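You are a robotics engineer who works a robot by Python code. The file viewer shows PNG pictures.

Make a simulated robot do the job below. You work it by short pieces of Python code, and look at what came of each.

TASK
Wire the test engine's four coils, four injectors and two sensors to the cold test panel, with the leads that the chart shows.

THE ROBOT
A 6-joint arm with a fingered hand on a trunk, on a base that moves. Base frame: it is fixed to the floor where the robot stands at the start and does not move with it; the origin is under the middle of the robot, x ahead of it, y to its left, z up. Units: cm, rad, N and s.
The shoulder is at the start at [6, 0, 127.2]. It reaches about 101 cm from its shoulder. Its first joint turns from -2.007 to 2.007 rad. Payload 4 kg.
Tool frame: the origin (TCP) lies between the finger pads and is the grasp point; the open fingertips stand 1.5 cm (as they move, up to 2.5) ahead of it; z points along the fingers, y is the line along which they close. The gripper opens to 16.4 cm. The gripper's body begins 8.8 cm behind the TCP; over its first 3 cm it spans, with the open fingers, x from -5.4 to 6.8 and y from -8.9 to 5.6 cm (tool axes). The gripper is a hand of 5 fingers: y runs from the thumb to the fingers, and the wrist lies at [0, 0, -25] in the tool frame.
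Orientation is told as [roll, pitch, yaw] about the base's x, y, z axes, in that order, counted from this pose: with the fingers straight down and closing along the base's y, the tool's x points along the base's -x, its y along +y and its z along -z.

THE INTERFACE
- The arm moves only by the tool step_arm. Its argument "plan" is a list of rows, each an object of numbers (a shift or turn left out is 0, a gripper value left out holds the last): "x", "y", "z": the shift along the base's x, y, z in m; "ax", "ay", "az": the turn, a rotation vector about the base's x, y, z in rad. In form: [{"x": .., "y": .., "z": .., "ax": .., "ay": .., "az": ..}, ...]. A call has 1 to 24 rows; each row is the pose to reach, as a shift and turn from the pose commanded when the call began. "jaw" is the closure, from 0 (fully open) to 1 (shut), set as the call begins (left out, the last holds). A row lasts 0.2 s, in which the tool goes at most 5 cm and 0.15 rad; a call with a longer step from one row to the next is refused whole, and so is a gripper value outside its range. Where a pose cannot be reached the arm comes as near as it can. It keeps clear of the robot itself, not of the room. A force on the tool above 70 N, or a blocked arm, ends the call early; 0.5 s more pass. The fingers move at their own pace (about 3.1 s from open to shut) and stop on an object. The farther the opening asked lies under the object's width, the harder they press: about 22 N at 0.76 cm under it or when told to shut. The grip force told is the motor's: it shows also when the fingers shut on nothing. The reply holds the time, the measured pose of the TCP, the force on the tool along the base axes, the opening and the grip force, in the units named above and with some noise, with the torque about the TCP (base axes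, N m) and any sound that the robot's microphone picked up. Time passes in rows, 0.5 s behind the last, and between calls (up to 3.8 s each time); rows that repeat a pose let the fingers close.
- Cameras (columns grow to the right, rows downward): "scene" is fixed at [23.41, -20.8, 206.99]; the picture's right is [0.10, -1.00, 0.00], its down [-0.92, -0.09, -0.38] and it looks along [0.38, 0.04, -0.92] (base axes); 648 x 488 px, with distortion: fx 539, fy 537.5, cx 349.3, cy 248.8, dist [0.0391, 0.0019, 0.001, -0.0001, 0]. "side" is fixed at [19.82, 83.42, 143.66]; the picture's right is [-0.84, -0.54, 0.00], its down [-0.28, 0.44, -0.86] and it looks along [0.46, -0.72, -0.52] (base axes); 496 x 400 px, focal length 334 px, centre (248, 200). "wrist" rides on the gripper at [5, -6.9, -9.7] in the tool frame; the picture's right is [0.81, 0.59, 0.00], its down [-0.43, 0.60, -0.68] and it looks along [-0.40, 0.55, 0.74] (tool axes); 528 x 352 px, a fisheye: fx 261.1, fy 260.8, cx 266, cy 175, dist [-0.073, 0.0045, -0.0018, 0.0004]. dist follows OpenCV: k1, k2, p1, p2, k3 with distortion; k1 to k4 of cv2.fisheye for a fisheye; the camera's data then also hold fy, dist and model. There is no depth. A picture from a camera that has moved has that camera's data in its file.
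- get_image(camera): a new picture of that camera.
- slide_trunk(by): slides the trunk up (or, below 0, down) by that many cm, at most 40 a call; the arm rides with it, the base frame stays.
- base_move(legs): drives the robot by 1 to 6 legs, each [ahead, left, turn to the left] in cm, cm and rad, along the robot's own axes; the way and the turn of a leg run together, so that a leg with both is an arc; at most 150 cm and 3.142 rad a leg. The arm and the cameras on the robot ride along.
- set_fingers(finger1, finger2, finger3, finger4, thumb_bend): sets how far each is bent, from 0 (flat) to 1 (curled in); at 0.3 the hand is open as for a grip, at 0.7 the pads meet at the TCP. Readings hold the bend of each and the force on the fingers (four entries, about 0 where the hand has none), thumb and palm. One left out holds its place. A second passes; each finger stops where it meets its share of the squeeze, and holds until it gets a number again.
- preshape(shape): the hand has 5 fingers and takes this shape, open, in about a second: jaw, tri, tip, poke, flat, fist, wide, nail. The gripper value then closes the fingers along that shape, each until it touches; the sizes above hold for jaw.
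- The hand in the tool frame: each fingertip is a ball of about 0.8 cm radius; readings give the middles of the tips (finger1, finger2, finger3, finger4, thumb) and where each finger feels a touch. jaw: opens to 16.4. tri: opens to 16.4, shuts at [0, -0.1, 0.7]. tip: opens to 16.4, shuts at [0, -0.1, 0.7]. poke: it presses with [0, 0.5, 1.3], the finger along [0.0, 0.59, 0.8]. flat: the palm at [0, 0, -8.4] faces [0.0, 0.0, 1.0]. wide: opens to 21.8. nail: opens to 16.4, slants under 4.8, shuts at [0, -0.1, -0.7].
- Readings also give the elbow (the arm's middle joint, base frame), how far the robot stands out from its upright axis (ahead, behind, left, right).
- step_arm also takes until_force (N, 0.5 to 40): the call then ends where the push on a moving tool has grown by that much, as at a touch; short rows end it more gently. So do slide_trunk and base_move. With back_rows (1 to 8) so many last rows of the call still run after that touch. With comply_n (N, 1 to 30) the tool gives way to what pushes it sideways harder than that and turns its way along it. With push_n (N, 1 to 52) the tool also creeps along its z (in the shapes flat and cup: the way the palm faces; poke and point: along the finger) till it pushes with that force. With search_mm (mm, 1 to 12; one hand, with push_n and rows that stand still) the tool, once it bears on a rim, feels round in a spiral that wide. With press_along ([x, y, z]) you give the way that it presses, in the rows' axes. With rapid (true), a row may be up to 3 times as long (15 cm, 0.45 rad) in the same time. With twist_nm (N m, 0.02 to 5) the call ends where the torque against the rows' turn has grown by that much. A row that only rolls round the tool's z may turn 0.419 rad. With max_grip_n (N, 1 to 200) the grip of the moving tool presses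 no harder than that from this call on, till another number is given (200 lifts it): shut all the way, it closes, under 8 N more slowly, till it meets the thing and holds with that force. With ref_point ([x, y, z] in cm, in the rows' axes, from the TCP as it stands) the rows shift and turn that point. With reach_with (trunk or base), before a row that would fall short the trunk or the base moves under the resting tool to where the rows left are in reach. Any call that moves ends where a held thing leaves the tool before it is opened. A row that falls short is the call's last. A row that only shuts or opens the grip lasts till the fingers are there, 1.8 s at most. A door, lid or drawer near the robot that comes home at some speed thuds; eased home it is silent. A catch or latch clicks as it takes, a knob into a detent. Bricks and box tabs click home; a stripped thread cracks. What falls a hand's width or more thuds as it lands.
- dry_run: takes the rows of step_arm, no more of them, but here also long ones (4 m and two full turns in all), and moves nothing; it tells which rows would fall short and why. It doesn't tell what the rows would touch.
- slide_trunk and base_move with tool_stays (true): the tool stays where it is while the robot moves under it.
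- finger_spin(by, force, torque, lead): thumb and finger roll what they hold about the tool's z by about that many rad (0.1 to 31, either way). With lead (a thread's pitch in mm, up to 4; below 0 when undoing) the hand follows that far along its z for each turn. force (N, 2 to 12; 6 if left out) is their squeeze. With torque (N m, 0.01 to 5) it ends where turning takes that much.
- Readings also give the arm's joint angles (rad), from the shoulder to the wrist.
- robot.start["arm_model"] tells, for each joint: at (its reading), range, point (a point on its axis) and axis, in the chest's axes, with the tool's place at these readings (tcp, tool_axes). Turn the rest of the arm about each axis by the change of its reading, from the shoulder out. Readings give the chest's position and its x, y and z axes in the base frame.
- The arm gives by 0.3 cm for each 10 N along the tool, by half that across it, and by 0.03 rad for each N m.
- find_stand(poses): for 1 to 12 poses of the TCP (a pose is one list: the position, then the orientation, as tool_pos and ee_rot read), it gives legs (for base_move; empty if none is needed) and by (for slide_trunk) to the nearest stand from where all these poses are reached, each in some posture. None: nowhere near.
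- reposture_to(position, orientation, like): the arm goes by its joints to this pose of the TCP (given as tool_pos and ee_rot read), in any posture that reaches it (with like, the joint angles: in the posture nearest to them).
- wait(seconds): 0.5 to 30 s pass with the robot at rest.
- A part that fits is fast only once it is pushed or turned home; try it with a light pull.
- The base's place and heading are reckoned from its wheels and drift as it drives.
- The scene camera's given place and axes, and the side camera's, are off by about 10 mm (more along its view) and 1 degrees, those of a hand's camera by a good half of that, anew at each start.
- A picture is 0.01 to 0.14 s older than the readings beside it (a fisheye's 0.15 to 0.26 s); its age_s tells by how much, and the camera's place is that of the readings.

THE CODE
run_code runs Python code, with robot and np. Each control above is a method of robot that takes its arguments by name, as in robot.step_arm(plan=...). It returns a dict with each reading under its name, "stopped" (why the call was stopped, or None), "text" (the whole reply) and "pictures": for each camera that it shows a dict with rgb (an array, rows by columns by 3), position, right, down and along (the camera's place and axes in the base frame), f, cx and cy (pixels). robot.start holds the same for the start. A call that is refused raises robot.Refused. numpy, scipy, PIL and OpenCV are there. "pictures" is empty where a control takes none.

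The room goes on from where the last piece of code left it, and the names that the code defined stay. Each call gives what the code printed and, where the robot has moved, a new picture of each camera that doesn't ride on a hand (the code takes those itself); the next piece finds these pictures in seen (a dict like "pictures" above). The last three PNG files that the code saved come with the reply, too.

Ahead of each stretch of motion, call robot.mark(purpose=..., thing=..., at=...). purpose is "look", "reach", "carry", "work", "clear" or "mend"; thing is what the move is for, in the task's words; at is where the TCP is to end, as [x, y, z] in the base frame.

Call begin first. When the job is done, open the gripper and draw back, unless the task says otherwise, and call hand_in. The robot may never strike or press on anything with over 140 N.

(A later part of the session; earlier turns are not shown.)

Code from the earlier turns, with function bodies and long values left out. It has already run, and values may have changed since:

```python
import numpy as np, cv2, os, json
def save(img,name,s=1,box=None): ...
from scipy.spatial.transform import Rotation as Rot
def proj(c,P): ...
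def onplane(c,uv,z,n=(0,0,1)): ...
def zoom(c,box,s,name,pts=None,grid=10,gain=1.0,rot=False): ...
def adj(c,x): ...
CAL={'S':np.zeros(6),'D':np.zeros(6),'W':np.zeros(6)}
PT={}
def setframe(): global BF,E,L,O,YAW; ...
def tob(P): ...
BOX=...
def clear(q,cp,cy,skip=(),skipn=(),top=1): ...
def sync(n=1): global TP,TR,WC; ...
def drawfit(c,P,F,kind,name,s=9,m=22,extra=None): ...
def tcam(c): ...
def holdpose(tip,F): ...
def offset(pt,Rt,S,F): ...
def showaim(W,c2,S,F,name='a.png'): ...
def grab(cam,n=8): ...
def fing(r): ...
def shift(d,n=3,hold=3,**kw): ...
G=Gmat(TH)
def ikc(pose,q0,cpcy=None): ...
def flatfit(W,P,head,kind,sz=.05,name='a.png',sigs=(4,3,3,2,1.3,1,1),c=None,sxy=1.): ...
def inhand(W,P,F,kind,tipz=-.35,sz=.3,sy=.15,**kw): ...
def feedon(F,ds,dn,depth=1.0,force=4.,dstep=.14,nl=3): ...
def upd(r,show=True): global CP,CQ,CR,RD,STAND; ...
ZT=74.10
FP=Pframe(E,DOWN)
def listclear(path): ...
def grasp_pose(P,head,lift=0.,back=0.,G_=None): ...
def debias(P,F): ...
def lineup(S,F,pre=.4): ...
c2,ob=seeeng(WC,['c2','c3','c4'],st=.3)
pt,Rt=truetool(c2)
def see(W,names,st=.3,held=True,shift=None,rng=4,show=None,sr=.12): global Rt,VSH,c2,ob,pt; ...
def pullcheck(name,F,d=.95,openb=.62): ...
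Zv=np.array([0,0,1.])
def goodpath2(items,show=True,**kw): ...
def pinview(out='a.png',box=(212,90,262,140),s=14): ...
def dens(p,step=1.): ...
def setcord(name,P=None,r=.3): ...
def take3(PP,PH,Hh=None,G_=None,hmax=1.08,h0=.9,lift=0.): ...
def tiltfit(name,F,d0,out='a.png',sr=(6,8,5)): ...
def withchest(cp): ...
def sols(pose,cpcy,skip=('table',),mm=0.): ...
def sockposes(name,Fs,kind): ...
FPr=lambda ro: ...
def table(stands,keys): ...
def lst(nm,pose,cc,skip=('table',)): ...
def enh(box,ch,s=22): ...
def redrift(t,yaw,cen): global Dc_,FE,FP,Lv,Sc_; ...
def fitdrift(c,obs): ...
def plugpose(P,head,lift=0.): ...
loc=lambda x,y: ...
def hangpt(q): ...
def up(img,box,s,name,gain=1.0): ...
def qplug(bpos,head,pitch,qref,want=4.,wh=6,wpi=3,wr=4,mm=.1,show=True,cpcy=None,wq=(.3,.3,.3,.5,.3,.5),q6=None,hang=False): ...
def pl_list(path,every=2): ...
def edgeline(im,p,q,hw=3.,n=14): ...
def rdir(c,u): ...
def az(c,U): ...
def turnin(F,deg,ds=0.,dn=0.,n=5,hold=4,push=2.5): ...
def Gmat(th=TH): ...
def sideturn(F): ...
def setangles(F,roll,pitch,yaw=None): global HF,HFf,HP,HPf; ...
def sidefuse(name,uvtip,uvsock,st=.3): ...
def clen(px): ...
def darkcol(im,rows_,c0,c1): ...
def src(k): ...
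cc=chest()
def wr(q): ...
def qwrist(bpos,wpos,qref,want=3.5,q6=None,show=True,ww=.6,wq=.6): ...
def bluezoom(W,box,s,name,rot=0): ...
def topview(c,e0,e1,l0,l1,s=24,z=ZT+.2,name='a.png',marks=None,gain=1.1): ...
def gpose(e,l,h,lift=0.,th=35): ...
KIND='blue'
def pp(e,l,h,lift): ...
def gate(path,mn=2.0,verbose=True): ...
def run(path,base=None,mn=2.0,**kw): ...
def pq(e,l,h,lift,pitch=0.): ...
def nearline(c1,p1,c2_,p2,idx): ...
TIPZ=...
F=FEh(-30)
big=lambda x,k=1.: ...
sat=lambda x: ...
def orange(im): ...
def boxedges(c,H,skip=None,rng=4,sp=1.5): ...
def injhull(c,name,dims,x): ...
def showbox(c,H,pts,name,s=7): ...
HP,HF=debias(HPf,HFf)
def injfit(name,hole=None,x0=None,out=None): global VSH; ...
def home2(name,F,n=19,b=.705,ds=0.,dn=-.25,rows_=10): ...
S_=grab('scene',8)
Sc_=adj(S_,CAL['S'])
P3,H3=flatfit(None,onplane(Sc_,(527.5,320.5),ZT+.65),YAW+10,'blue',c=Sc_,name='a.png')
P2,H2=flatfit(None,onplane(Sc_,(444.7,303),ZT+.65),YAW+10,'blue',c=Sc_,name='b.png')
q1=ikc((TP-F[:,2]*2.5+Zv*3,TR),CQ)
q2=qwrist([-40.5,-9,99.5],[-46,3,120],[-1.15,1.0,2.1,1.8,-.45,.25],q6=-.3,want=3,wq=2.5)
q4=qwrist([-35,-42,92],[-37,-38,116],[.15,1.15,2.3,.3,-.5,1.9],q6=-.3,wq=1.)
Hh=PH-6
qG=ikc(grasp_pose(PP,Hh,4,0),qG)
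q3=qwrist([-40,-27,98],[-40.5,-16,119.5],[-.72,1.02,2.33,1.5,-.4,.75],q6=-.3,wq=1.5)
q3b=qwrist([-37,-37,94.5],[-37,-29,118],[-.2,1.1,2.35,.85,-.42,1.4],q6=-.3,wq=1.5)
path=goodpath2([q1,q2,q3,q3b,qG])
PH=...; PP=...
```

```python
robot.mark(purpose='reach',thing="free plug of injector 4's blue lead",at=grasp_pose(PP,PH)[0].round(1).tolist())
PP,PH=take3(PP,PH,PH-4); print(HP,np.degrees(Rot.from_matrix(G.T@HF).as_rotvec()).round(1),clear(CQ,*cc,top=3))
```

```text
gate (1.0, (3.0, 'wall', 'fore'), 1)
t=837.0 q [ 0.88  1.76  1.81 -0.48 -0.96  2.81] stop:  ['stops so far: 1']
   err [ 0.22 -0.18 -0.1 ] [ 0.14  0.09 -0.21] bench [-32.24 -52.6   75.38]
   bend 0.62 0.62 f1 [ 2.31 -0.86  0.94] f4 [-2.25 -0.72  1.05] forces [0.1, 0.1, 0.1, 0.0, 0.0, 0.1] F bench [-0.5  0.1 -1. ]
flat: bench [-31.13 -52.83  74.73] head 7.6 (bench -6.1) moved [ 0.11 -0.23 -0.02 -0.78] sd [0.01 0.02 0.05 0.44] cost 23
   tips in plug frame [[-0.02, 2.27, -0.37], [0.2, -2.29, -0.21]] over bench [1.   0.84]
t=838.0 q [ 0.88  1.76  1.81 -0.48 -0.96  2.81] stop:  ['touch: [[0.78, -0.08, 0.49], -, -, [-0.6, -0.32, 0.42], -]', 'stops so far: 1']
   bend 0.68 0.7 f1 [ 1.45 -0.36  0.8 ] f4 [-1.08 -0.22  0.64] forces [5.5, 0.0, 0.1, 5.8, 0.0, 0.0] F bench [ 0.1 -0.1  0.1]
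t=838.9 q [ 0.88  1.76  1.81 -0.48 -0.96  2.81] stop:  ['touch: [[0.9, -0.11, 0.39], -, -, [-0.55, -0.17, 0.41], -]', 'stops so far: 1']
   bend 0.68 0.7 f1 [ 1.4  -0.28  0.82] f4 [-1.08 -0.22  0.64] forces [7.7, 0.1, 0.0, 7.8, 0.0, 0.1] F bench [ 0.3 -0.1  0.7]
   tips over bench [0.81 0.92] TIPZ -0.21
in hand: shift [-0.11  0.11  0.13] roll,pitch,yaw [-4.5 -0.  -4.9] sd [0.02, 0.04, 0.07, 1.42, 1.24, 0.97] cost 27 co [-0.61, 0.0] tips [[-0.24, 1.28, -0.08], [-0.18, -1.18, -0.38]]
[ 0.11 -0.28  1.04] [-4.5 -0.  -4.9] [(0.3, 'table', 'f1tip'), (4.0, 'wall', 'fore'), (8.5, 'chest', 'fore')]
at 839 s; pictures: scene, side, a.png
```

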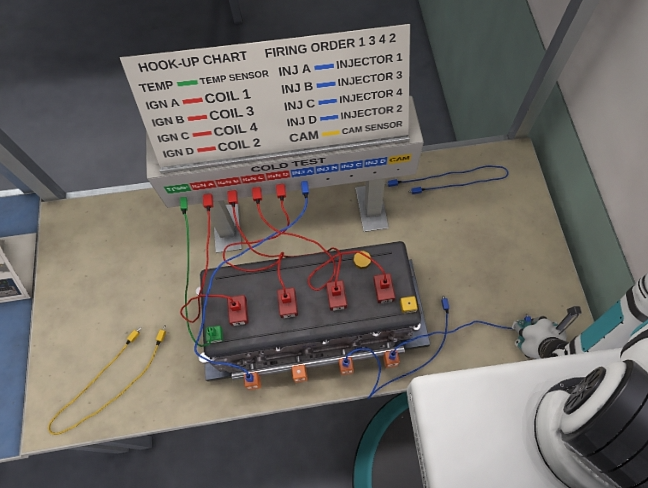

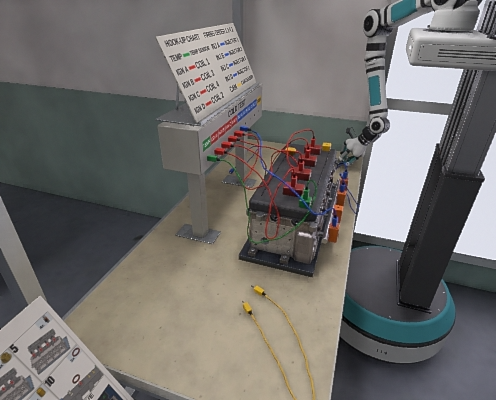

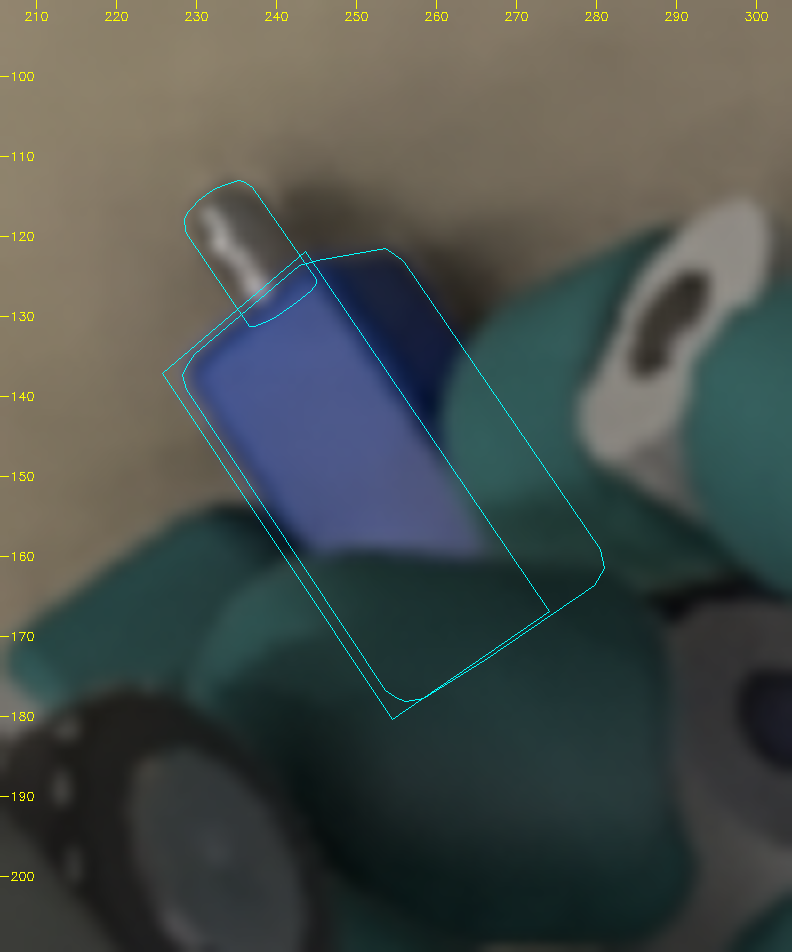

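```python
setcord('blue4',None)
S=PT['INJC']
for ro in (0,-5,-10): lst('INJC %d'%ro,holdpose(S-FP[:,0]*2,FPr(ro)),cc)
F=FPr(-8); qP=ikc(holdpose(S-F[:,0]*2.0,F),[-.56,.92,1.9,1.24,-.46,2.32]); print(qP,clear(qP,*cc,top=4))
q1=ikc(pq(-30.3,-51.5,-6,4.5,-4),CQ); print(q1,clear(q1,*cc,top=2))
qa=qplug([-33,-47,98],5,-20,[.6,.95,2.3,-.3,-.5,2.75],hang=True,q6=-.25,want=5,wr=2,wpi=1.5,wh=2)
qb=qplug([-26,-45,120],15,-10,[.4,.4,2.4,-.1,-.4,2.7],hang=True,q6=-.2,want=5,wr=1,wpi=1,wh=2)
qc=qplug([-19,-30,129],15,-5,[-.1,.2,2.35,.3,-.3,2.6],hang=True,q6=-.2,want=5,wr=1,wpi=1,wh=2)
qd=qplug([-18,-9,127],10,-5,[-.7,.3,2.2,1.1,-.4,2.4],hang=True,q6=-.25,want=5,wr=1,wpi=1,wh=2)
qe=qplug([-15,-9,113],3,-2,[-.72,.7,2.0,1.35,-.48,2.3],hang=True,q6=-.25,want=3,wr=1,wpi=2,wh=3)
path=goodpath2([q1,qa,qb,qc,qd,qe,qP])
if path: pl_list(path); gate(path,3)
```

```text
INJC 0     0.46 [-0.48  0.9   1.96 -2.4   0.37 -0.2 ] cl -2.0 sum -2.6 | 0.06 [-0.48  0.9   1.96  0.74 -0.37  2.94] cl -2.0 sum 3.7
INJC -5    0.64 [-0.52  0.91  1.93 -2.14  0.4  -0.47] cl -1.9 sum -2.6 | 0.33 [-0.52  0.91  1.93  1.   -0.4   2.68] cl -1.9 sum 3.7
INJC -10   0.67 [-0.55  0.93  1.9  -1.93  0.45 -0.69] cl -2.1 sum -2.6 | 0.55 [-0.55  0.93  1.9   1.21 -0.45  2.45] cl -2.1 sum 3.7
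[-0.55  0.92  1.9   1.15 -0.43  2.53] [(-2.1, 'arcs', 'f3pip'), (3.1, 'panel', 'f4tip'), (4.0, 'red3~7', 'f3pip'), (4.1, 'red3~6', 'f3pip')]
[ 0.8   1.6   1.95 -0.46 -0.89  2.93] [(4.4, 'table', 'f1tip'), (5.0, 'wall', 'fore')]
   via [-26.7 -46.3  98.1] [ 0.4   0.93  2.35 -0.18 -0.39  2.9 ] (14.4, 'chest', 'wrist') head 6 pitch -21 roll 5 hang [-33. -47.  98.]
   via [-19.6 -45.  120. ] [-0.06  0.34  2.47  1.58 -0.55  1.42] (20.0, 'chest', 'wrist') head 8 pitch -18 roll 35 hang [-25.9 -45.  119.9]
   via [-12.5 -28.6 129.6] [-0.23  0.06  2.47  1.47 -0.2   1.7 ] (14.4, 'ch1', 'f4tip') head 9 pitch 1 roll 13 hang [-18.8 -30.  128.9]
   via [-11.7  -7.8 127.8] [-0.62  0.27  2.28  1.22 -0.25  2.4 ] (12.5, 'ch1', 'f1tip') head 10 pitch 6 roll -2 hang [-18.  -9. 127.]
   via [ -8.5  -8.5 113.6] [-0.61  0.68  2.04  1.36 -0.31  2.35] (4.9, 'arcs', 'f1tip') head 3 pitch -2 roll 3 hang [-15.  -9. 113.]
rows 32 margin 0.07 dq 0.29 q end [-0.55  0.92  1.9   1.15 -0.43  2.53] min clear [(-2.0, 'arcs', 'f3pip', 31), (-0.6, 'arcs', 'f3pip', 30)] end (-2.0, 'arcs', 'f3pip', 31)
   way [[-32, -52, 77], [-30, -49, 88], [-26, -46, 99], [-20, -48, 108], [-21, -48, 116], [-16, -41, 124], [-13, -31, 129], [-12, -19, 130], [-12, -8, 128], [-9, -8, 117], [-6, -12, 107]] min|j6| 0.200 dry True
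0 [-32. -52.  77.] [ 0.84  1.69  1.87 -0.48 -0.93  2.88] h -6 p -2 r 2 [(2.0, 'table', 'f1tip'), (3.7, 'wall', 'fore')]
2 [-30. -50.  85.] [ 0.69  1.42  2.08 -0.42 -0.73  2.93] h -1 p -10 r 0 [(6.9, 'wall', 'fore'), (9.1, 'table', 'f1tip')]
4 [-30. -48.  92.] [ 0.53  1.14  2.26 -0.31 -0.49  2.92] h 5 p -20 r 1 [(12.6, 'wall', 'fore'), (13.0, 'chest', 'fore')]
6 [-26. -46.  99.] [ 0.39  0.92  2.35 -0.16 -0.4   2.9 ] h 6 p -20 r 5 [(14.7, 'chest', 'wrist'), (17.0, 'wall', 'cam')]
8 [-21. -47. 105.] [ 0.26  0.76  2.39  0.2  -0.42  2.64] h 5 p -15 r 14 [(16.8, 'chest', 'wrist'), (18.3, 'wall', 'cam')]
10 [-19. -48. 111.] [ 0.14  0.61  2.43  0.78 -0.47  2.15] h 4 p -14 r 26 [(17.9, 'chest', 'wrist'), (18.5, 'wall', 'f1dip')]
12 [-21. -48. 116.] [ 0.02  0.46  2.46  1.36 -0.53  1.62] h 6 p -19 r 34 [(18.8, 'chest', 'wrist'), (19.5, 'wall', 'f1tip')]
14 [-18. -43. 122.] [-0.09  0.29  2.47  1.57 -0.53  1.44] h 7 p -15 r 34 [(20.6, 'chest', 'wrist'), (21.1, 'panel', 'f4pip')]
16 [-14. -38. 126.] [-0.14  0.17  2.47  1.54 -0.39  1.51] h 7 p -7 r 26 [(17.4, 'panel', 'f4tip'), (17.7, 'ch1', 'f4dip')]
18 [-13. -31. 129.] [-0.19  0.07  2.47  1.49 -0.23  1.64] h 9 p -0 r 16 [(14.5, 'ch1', 'f4tip'), (15.3, 'ch2', 'f4tip')]
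20 [-12. -23. 130.] [-0.34  0.08  2.45  1.39 -0.21  1.9 ] h 10 p 3 r 9 [(14.2, 'ch1', 'f1tip'), (14.3, 'ch2', 'f1tip')]
22 [-12. -16. 129.] [-0.49  0.14  2.39  1.29 -0.22  2.17] h 10 p 5 r 3 [(13.9, 'ch1', 'f1tip'), (14.2, 'ch2', 'f1tip')]
24 [-12.  -8. 128.] [-0.62  0.25  2.29  1.21 -0.25  2.41] h 10 p 6 r -2 [(12.8, 'ch1', 'f1tip'), (13.9, 'ch2', 'f1tip')]
26 [ -9.  -8. 121.] [-0.61  0.48  2.15  1.3  -0.28  2.38] h 6 p 2 r -0 [(8.8, 'ch1', 'f1tip'), (9.0, 'panel', 'f1tip')]
28 [ -8.  -9. 113.] [-0.61  0.69  2.03  1.36 -0.31  2.36] h 3 p -2 r 3 [(4.7, 'arcs', 'f1tip'), (6.5, 'panel', 'f4tip')]
30 [ -6. -12. 107.] [-0.56  0.88  1.93  1.21 -0.4   2.48] h 0 p -1 r 7 [(-0.6, 'arcs', 'f3pip'), (3.8, 'panel', 'f4tip')]
31 [ -5. -13. 106.] [-0.55  0.92  1.9   1.15 -0.43  2.53] h 0 p -0 r 8 [(-2.0, 'arcs', 'f3pip'), (3.0, 'panel', 'f4tip')]
   gate (0.7, (3.7, 'wall', 'fore'), 0)
at 839 s; pictures: scene, side
```

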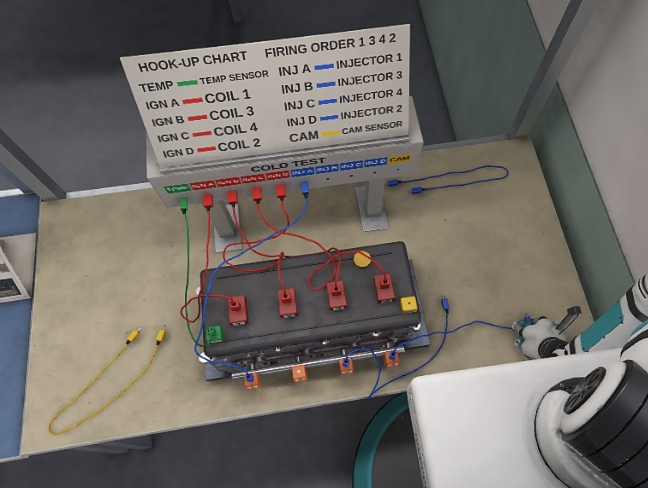

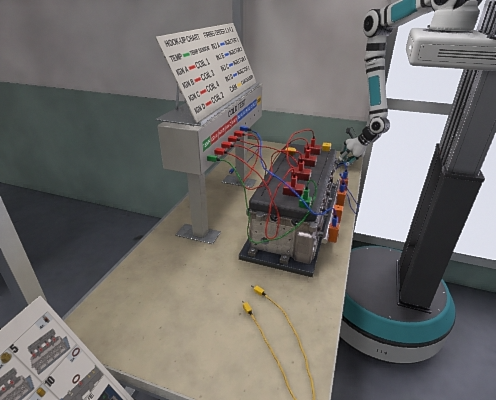

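```python
full=path; k=14
robot.mark(purpose='carry',thing="blue plug of injector 4's lead to INJ C",at=full[-1][0].round(1).tolist())
r=run(full[:k],mn=3); fing(r); D_=grab('side',6); Dc_=adj(D_,CAL['D']); S_=grab('scene',6); Sc_=adj(S_,CAL['S'])
zoom(Dc_,(280,20,400,200),5,'a.png',gain=1.1); zoom(Sc_,(340,170,620,400),4,'b.png',gain=1.1)
```

```text
gate (0.7, (3.7, 'wall', 'fore'), 0)
t=842.9 q [-0.05  0.35  2.47  1.58 -0.55  1.42] stop:  ['touch: [[0.92, -0.1, 0.46], -, -, [-0.5, -0.25, 0.37], -]', 'stops so far: 1']
   err [0.06 0.1  0.05] [-0.19 -0.01 -0.1 ] bench [-19.97 -45.46 119.21]
   bend 0.68 0.7 f1 [ 1.3  -0.15  0.66] f4 [-1.2  -0.19  0.58] forces [7.4, 0.1, 0.0, 7.6, 0.1, 0.0] F bench [ 0.3 -1.  -0.8]
at 844 s; pictures: scene, side, a.png, b.png
```

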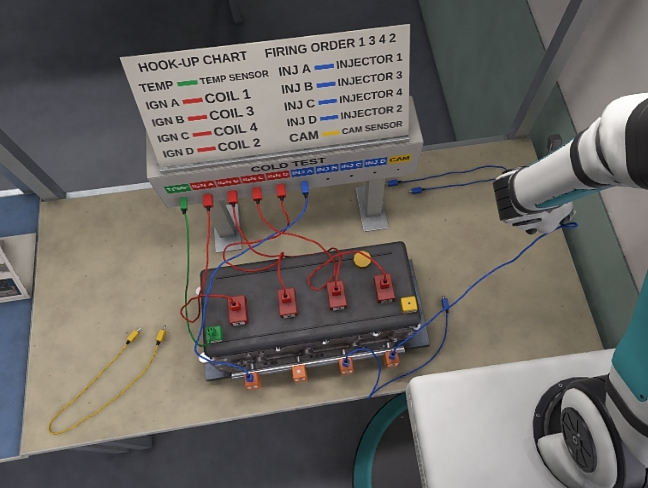

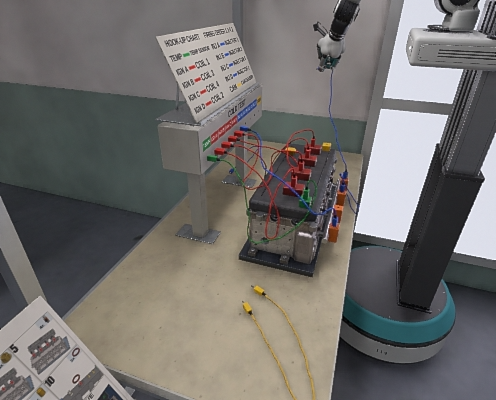

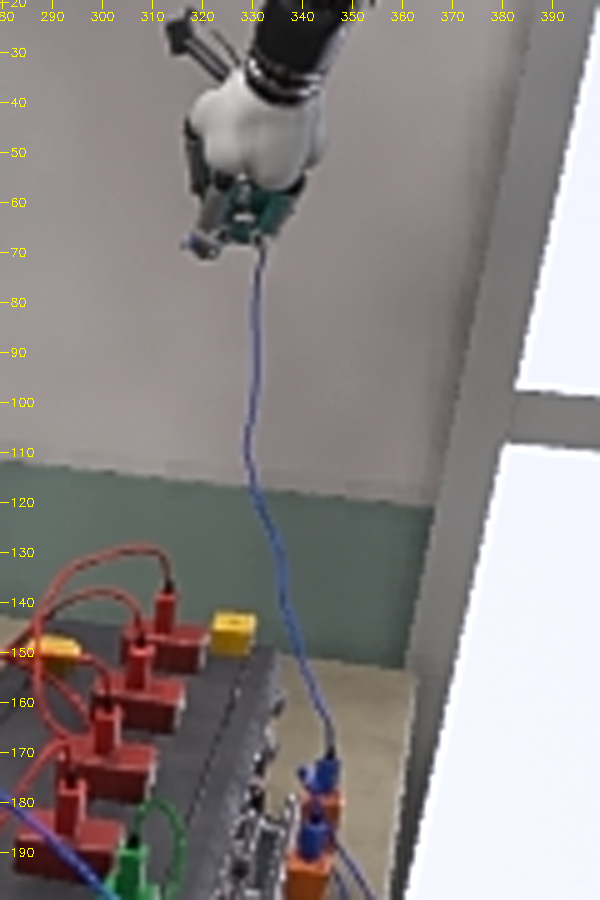

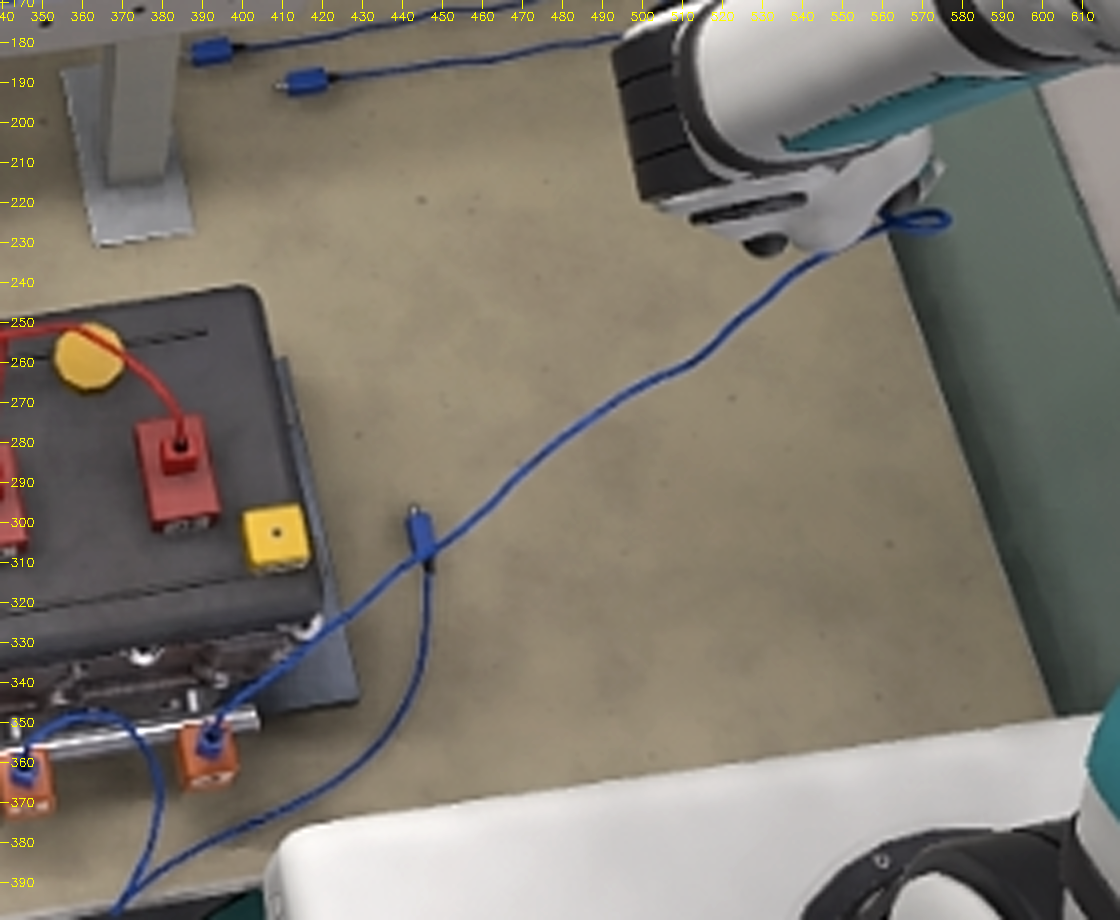

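```python
qc=qplug([-20,-30,125],10,-5,[-.2,.2,2.45,1.5,-.28,1.7],hang=True,q6=-.22,want=5,wr=.7,wpi=1,wh=2)
qd=qplug([-18,-10,123],7,0,[-.62,.35,2.25,1.25,-.28,2.35],hang=True,q6=-.25,want=5,wr=1,wpi=1,wh=2)
path=goodpath2([qc,qd,qe,qP])
if path and gate(path,3):
    print([round(float(np.linalg.norm(tob(p+R@(HP-HF[:,0]*2.6))-[-36.3,-16.5,89.5]))) for p,R in path])
    r=run(path,mn=3); fing(r); sync(10); save(WC['rgb'],'a.png',2); D_=grab('side',6); Dc_=adj(D_,CAL['D']); S_=grab('scene',6); Sc_=adj(S_,CAL['S'])
    zoom(Dc_,(230,70,370,200),7,'b.png',gain=1.1); zoom(Sc_,(280,140,460,390),4,'c.png',gain=1.1)
```

```text
via [-13.6 -28.8 125.6] [-0.24  0.16  2.45  1.5  -0.22  1.69] (13.7, 'ch1', 'f4tip') head 9 pitch -3 roll 13 hang [-20. -30. 125.]
   via [-11.6  -9.1 123.7] [-0.6   0.36  2.25  1.29 -0.26  2.36] (11.1, 'ch1', 'f1tip') head 7 pitch 2 roll -1 hang [-18. -10. 123.]
rows 17 margin 0.10 dq 0.14 q end [-0.55  0.92  1.9   1.15 -0.43  2.53] min clear [(-2.1, 'arcs', 'f3pip', 16), (-0.8, 'arcs', 'f3pip', 15)] end (-2.1, 'arcs', 'f3pip', 16)
   way [[-19, -44, 120], [-17, -41, 121], [-15, -38, 123], [-14, -34, 124], [-14, -31, 125], [-13, -27, 126], [-13, -23, 126], [-13, -20, 126], [-13, -16, 125], [-12, -12, 125], [-11, -9, 124], [-10, -8, 120], [-9, -8, 117], [-8, -8, 113], [-7, -10, 110], [-6, -11, 107], [-5, -12, 106]] min|j6| 0.220 dry True
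   gate (1.9, (4.9, 'panel', 'cam'), 16)
[44, 44, 44, 44, 43, 43, 42, 42, 41, 41, 41, 40, 38, 36, 34, 34, 33]
   gate (1.9, (4.9, 'panel', 'cam'), 16)
t=848.4 q [-0.55  0.92  1.91  1.13 -0.43  2.55] stop:  ['touch: [[0.88, -0.18, 0.32], -, -, [-0.47, -0.26, 0.4], -]', 'stops so far: 1']
   err [ 0.06  0.05 -0.15] [-0.07 -0.23  0.41] bench [ -4.99 -12.38 105.45]
   bend 0.68 0.7 f1 [ 1.3  -0.15  0.66] f4 [-1.2  -0.19  0.58] forces [7.6, 0.1, 0.1, 7.5, 0.0, 0.0] F bench [-0.4 -1.3 -0.7]
at 849 s; pictures: scene, side, a.png, b.png, c.png
```

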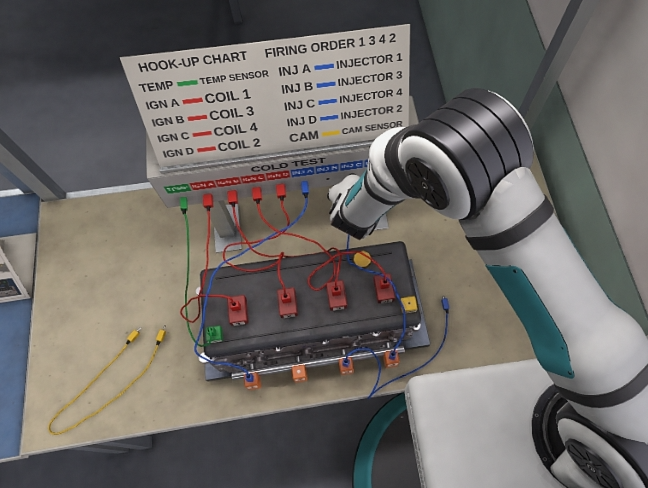

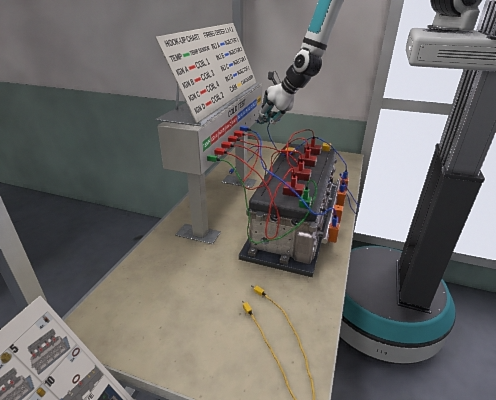

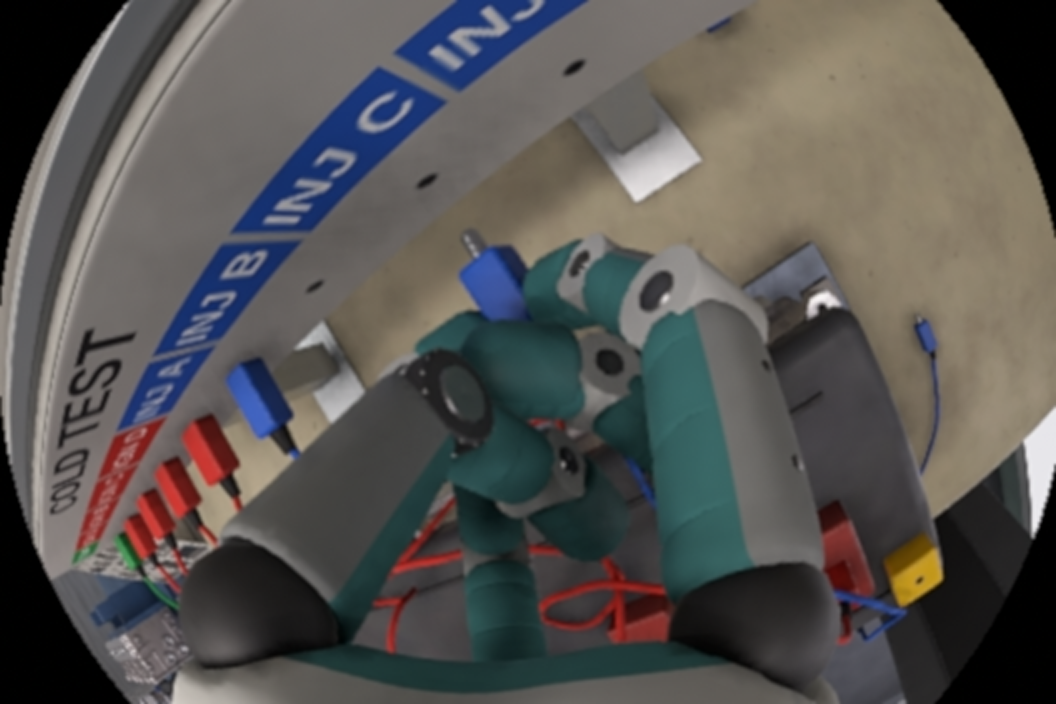

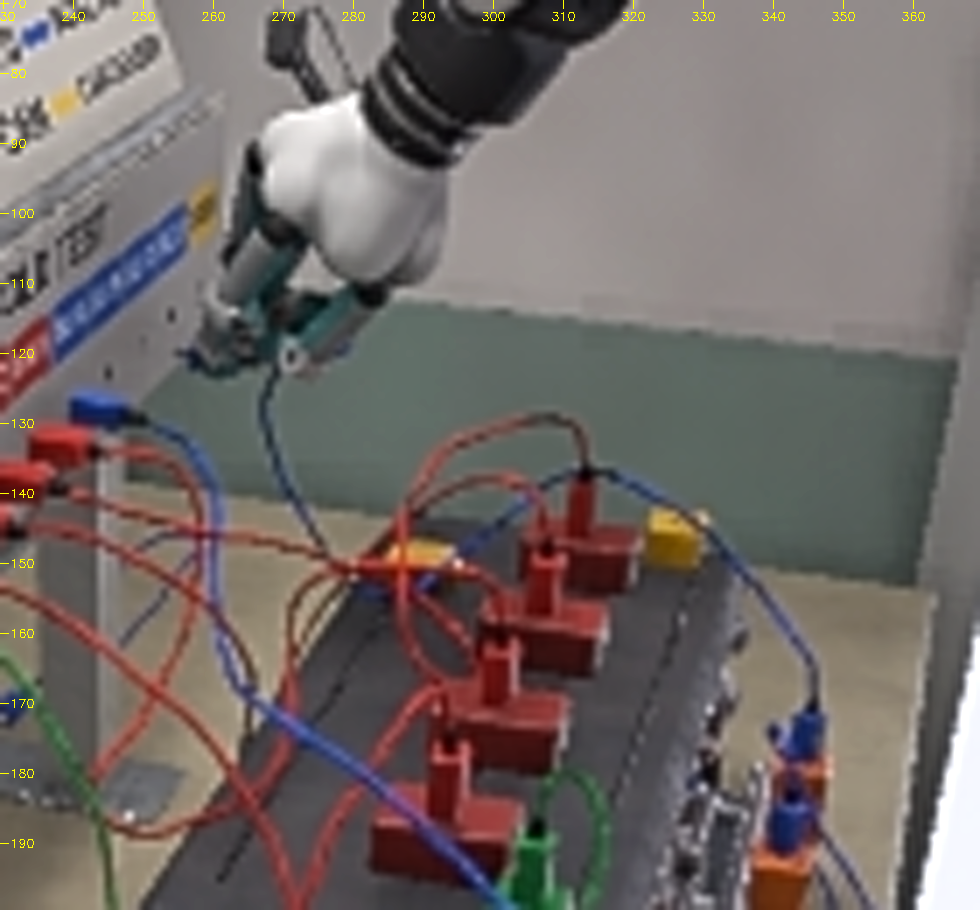

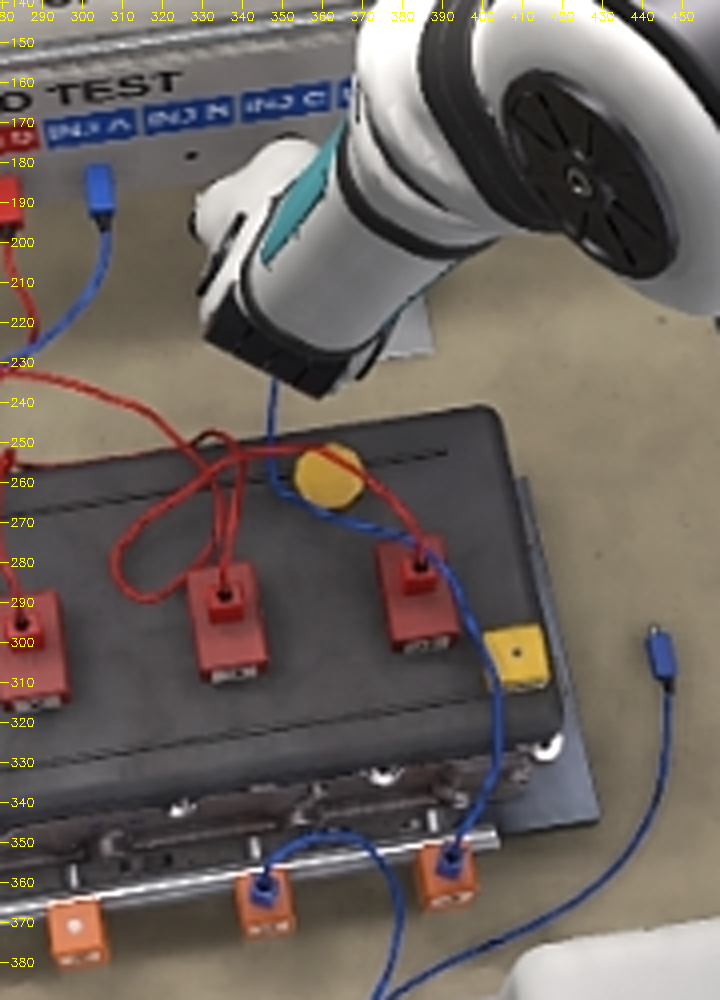

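```python
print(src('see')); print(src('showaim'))
HPf,HFf=inhand(WC,HP,HF,KIND,tipz=TIPZ,sz=.12,sr=(4,4,4))[:2]; HP,HF=debias(HPf,HFf); drawfit(tcam(WC),HPf,HFf,KIND,'b.png',7)
o_=see(WC,['INJB','INJC','INJD'],st=.4,shift=[.2,-.5,0],rng=7); offset(pt,Rt,S,F); sideturn(F); showaim(WC,c2,S,F)
```

```text
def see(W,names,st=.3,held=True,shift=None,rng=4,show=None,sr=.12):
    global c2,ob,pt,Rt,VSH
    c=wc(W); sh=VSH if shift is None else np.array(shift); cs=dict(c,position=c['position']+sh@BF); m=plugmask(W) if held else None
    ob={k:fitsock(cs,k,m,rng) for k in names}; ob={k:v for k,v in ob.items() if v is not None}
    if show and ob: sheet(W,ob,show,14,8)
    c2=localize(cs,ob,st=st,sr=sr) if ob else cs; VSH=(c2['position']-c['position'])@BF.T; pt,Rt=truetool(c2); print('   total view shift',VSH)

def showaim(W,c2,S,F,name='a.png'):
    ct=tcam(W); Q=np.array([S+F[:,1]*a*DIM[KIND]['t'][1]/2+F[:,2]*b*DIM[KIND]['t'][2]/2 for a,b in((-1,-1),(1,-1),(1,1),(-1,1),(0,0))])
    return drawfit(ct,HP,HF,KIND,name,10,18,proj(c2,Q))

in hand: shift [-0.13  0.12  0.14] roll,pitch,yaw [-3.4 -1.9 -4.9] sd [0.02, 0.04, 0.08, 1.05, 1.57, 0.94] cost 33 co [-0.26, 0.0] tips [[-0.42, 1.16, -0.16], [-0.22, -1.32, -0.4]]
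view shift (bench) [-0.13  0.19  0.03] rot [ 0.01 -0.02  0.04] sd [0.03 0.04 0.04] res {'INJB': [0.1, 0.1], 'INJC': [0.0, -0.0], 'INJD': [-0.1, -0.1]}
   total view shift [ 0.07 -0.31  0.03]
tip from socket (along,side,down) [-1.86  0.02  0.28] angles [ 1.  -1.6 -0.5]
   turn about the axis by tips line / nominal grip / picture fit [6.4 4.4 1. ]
at 849 s; pictures: b.png, a.png
```

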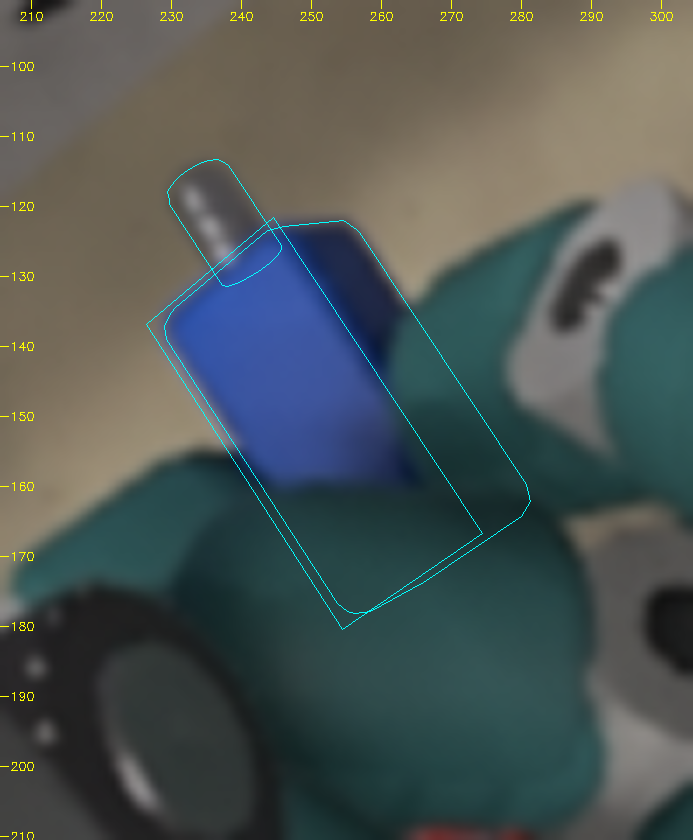

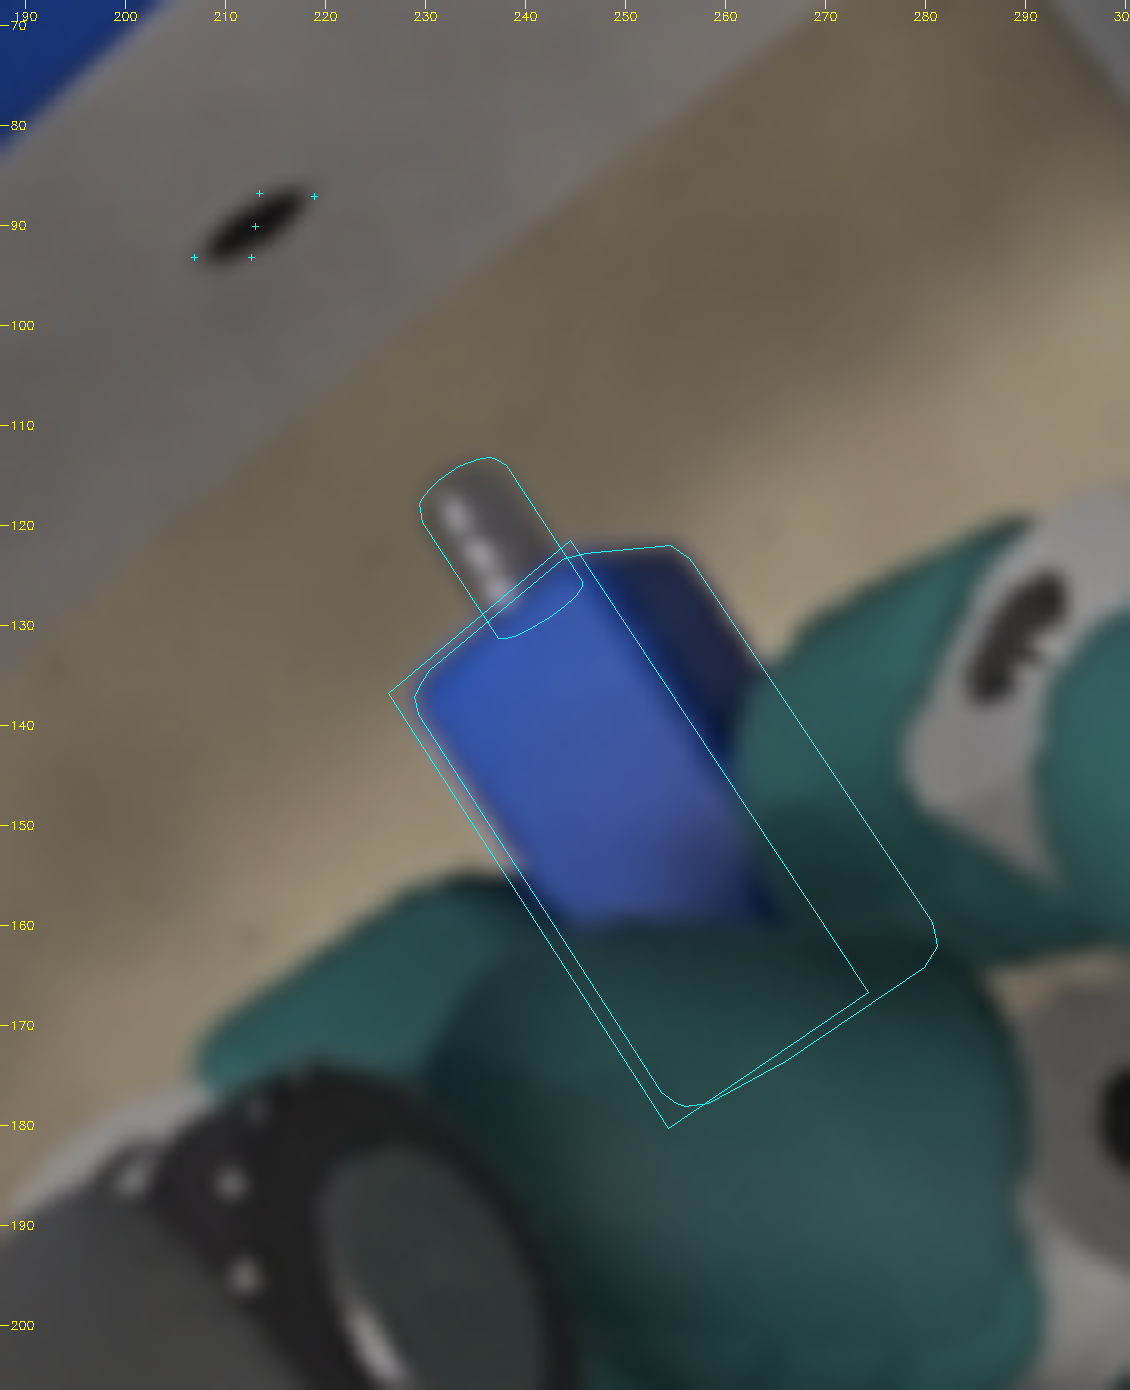

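```python
robot.mark(purpose='carry',thing='blue plug into INJ C',at=(TP+F[:,0]*2).round(1).tolist())
r=lineup(S,F,.5); sync(10)
see(WC,['INJB','INJC','INJD'],st=.25,rng=5); o_,a_=offset(pt,Rt,S,F); pinview('a.png')
D_=grab('side',16); Dc_=adj(D_,CAL['D']); zoom(Dc_,(242,110,262,128),36,'b.png',gain=1.5); print(proj(Dc_,[S,pt+Rt@(HP+HF[:,0]*2.25),PT['INJB'],PT['INJD']]))
```

```text
gate (2.0, (4.0, 'ch1', 'cam'), 3)
t=849.6 q [-0.55  0.93  1.88  1.16 -0.46  2.51] stop:  ['touch: [[0.89, -0.11, 0.42], -, -, [-0.53, -0.21, 0.36], -]', 'stops so far: 1']
   err [-0.22 -0.1   0.05] [-0.05  0.33 -0.16] bench [ -3.87 -12.34 105.68]
   bend 0.68 0.7 f1 [ 1.3  -0.15  0.66] f4 [-1.2  -0.19  0.58] forces [7.5, 0.1, 0.0, 7.5, 0.0, 0.0] F bench [ 0.5 -0.6 -0.2]
view shift (bench) [-0.03  0.06 -0.06] rot [ 0.   -0.02  0.03] sd [0.03 0.04 0.04] res {'INJB': [0.1, 0.1], 'INJC': [-0.0, 0.0], 'INJD': [-0.0, -0.1]}
   total view shift [ 0.04 -0.26 -0.03]
tip from socket (along,side,down) [-0.77 -0.01  0.02] angles [ 0.  -0.4  0.1]
[[249.57 118.37]
 [251.57 118.69]
 [244.8  122.76]
 [254.03 114.28]]
at 850 s; pictures: scene, side, a.png, b.png
```

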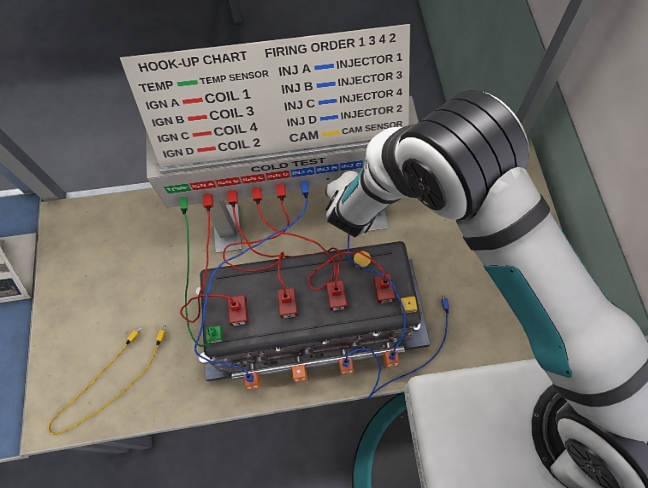

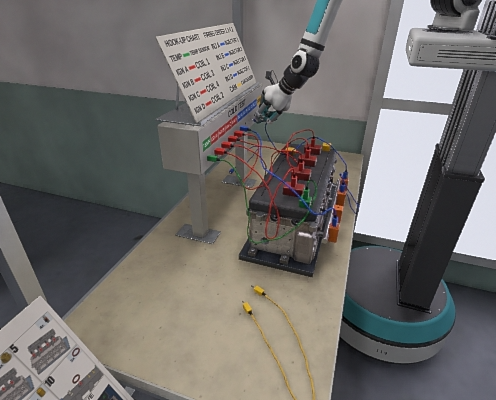

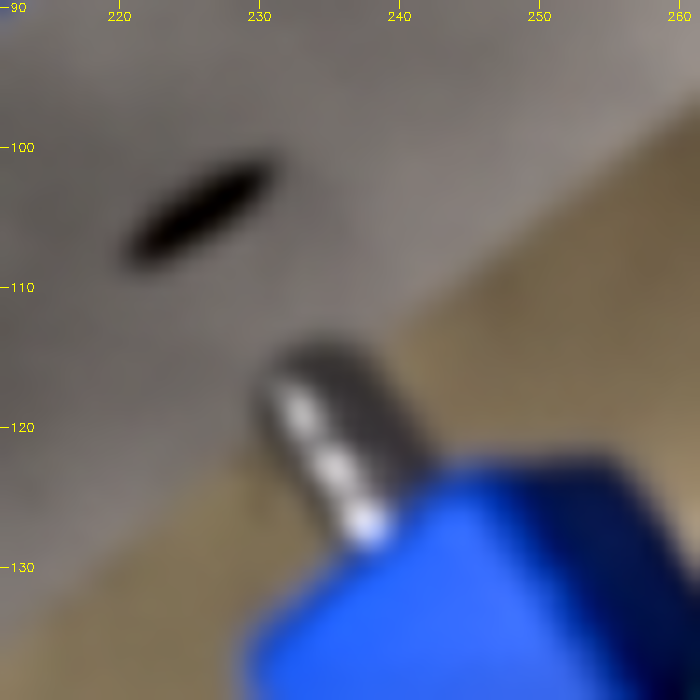

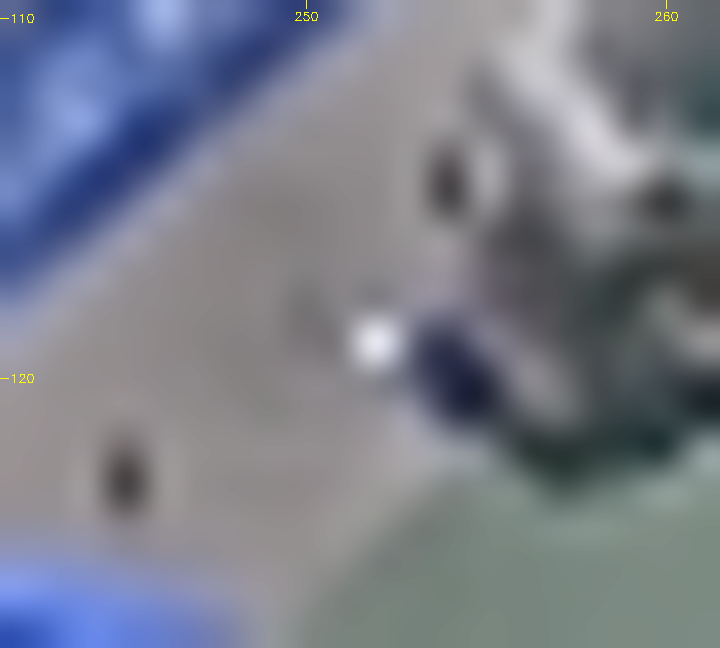

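```python
r=feedon(F,0.0,0.0,1.65,4.5,dstep=.16); sync(10); see(WC,['INJB','INJD'],st=.2,rng=5); offset(pt,Rt,S,F); print(proj(c2,S)); pinview('a.png')
```

```text
t=852.2 q [-0.54  0.95  1.85  1.18 -0.44  2.47] stop: stopped in row 10: the force on the tool changed by as much as was asked; t ['touch: [[0.9, 0.02, 0.38], -, -, [-0.46, 0.01, 0.25], -]', 'stops so far: 1']
   bend 0.69 0.71 f1 [1.36 0.03 0.69] f4 [-1.04  0.02  0.56] forces [8.4, 0.0, 0.0, 8.3, 0.0, 0.0] F bench [-2.7 -0.6  0.7]
   moved [ 1.11 -0.06  0.07]
view shift (bench) [ 0.07 -0.14 -0.02] rot [-0.01 -0.01  0.01] sd [0.03 0.04 0.04] res {'INJB': [0.0, 0.0], 'INJD': [-0.0, -0.0]}
   total view shift [ 0.1  -0.4  -0.05]
tip from socket (along,side,down) [0.41 0.06 0.13] angles [ 0.  -0.3  0.1]
[[235.02 122.34]]
at 852 s; pictures: scene, side, a.png
```

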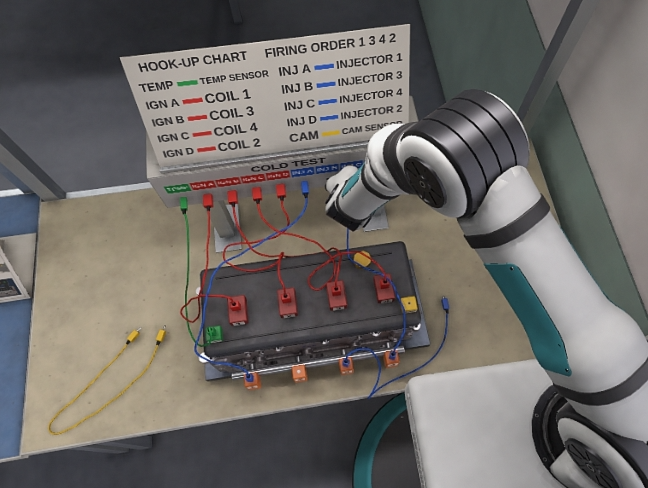

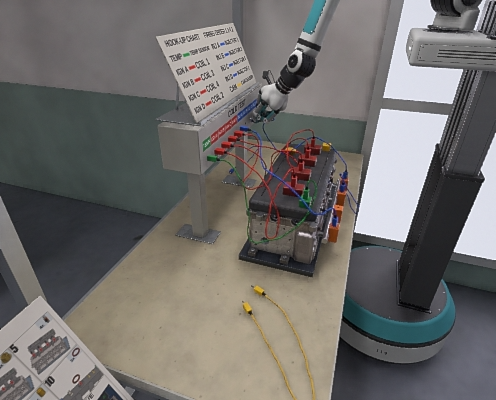

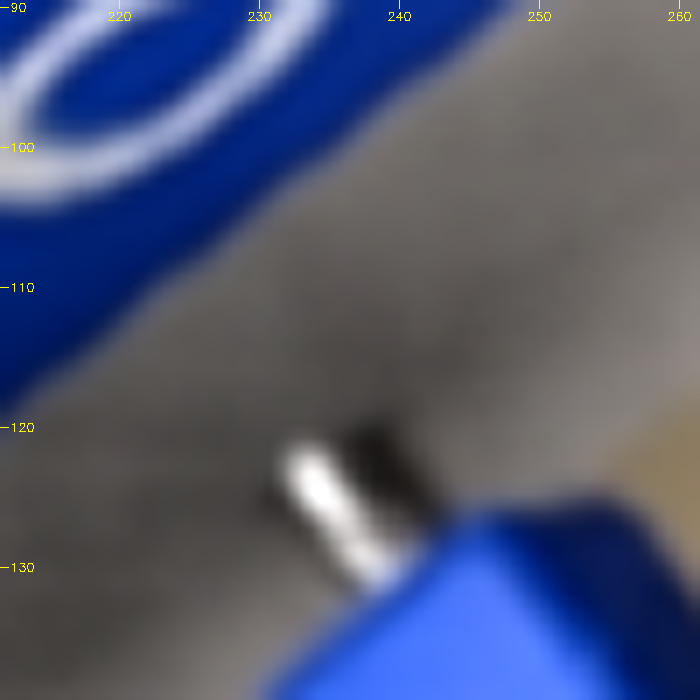

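```python
r=shift(F@np.array([.7,-.03,-.08]),n=3,hold=2); sync(10); see(WC,['INJB','INJD'],st=.2,rng=5); x,back,tipc=tiltfit('INJC',F,.35,'b.png'); pinview('a.png')
```

```text
t=853.2 q [-0.53  0.95  1.83  1.21 -0.43  2.44] stop:  ['touch: [[0.93, 0.12, 0.24], -, -, [-0.55, 0.2, 0.18], -]', 'stops so far: 1']
   bend 0.69 0.71 f1 [1.36 0.03 0.69] f4 [-1.02  0.26  0.51] forces [8.1, 0.1, 0.1, 8.0, 0.0, 0.0] F bench [-5.4 -0.   0.8]
   bench [ -2.07 -12.24 105.84]
view shift (bench) [-0.08 -0.01  0.08] rot [ 0.01 -0.02  0.05] sd [0.03 0.04 0.04] res {'INJB': [0.1, 0.1], 'INJD': [-0.0, -0.1]}
   total view shift [ 0.02 -0.41  0.03]
   depth 0.36 off [0.01 0.01] angles [ 1.3 -3.   0.9] sd [0.02 0.02 0.03 1.37 2.16 1.46] cost 39 back [-3.18 -0.03 -0.16] tips mid [-1.82  0.06 -0.31]
at 853 s; pictures: scene, side, b.png, a.png
```

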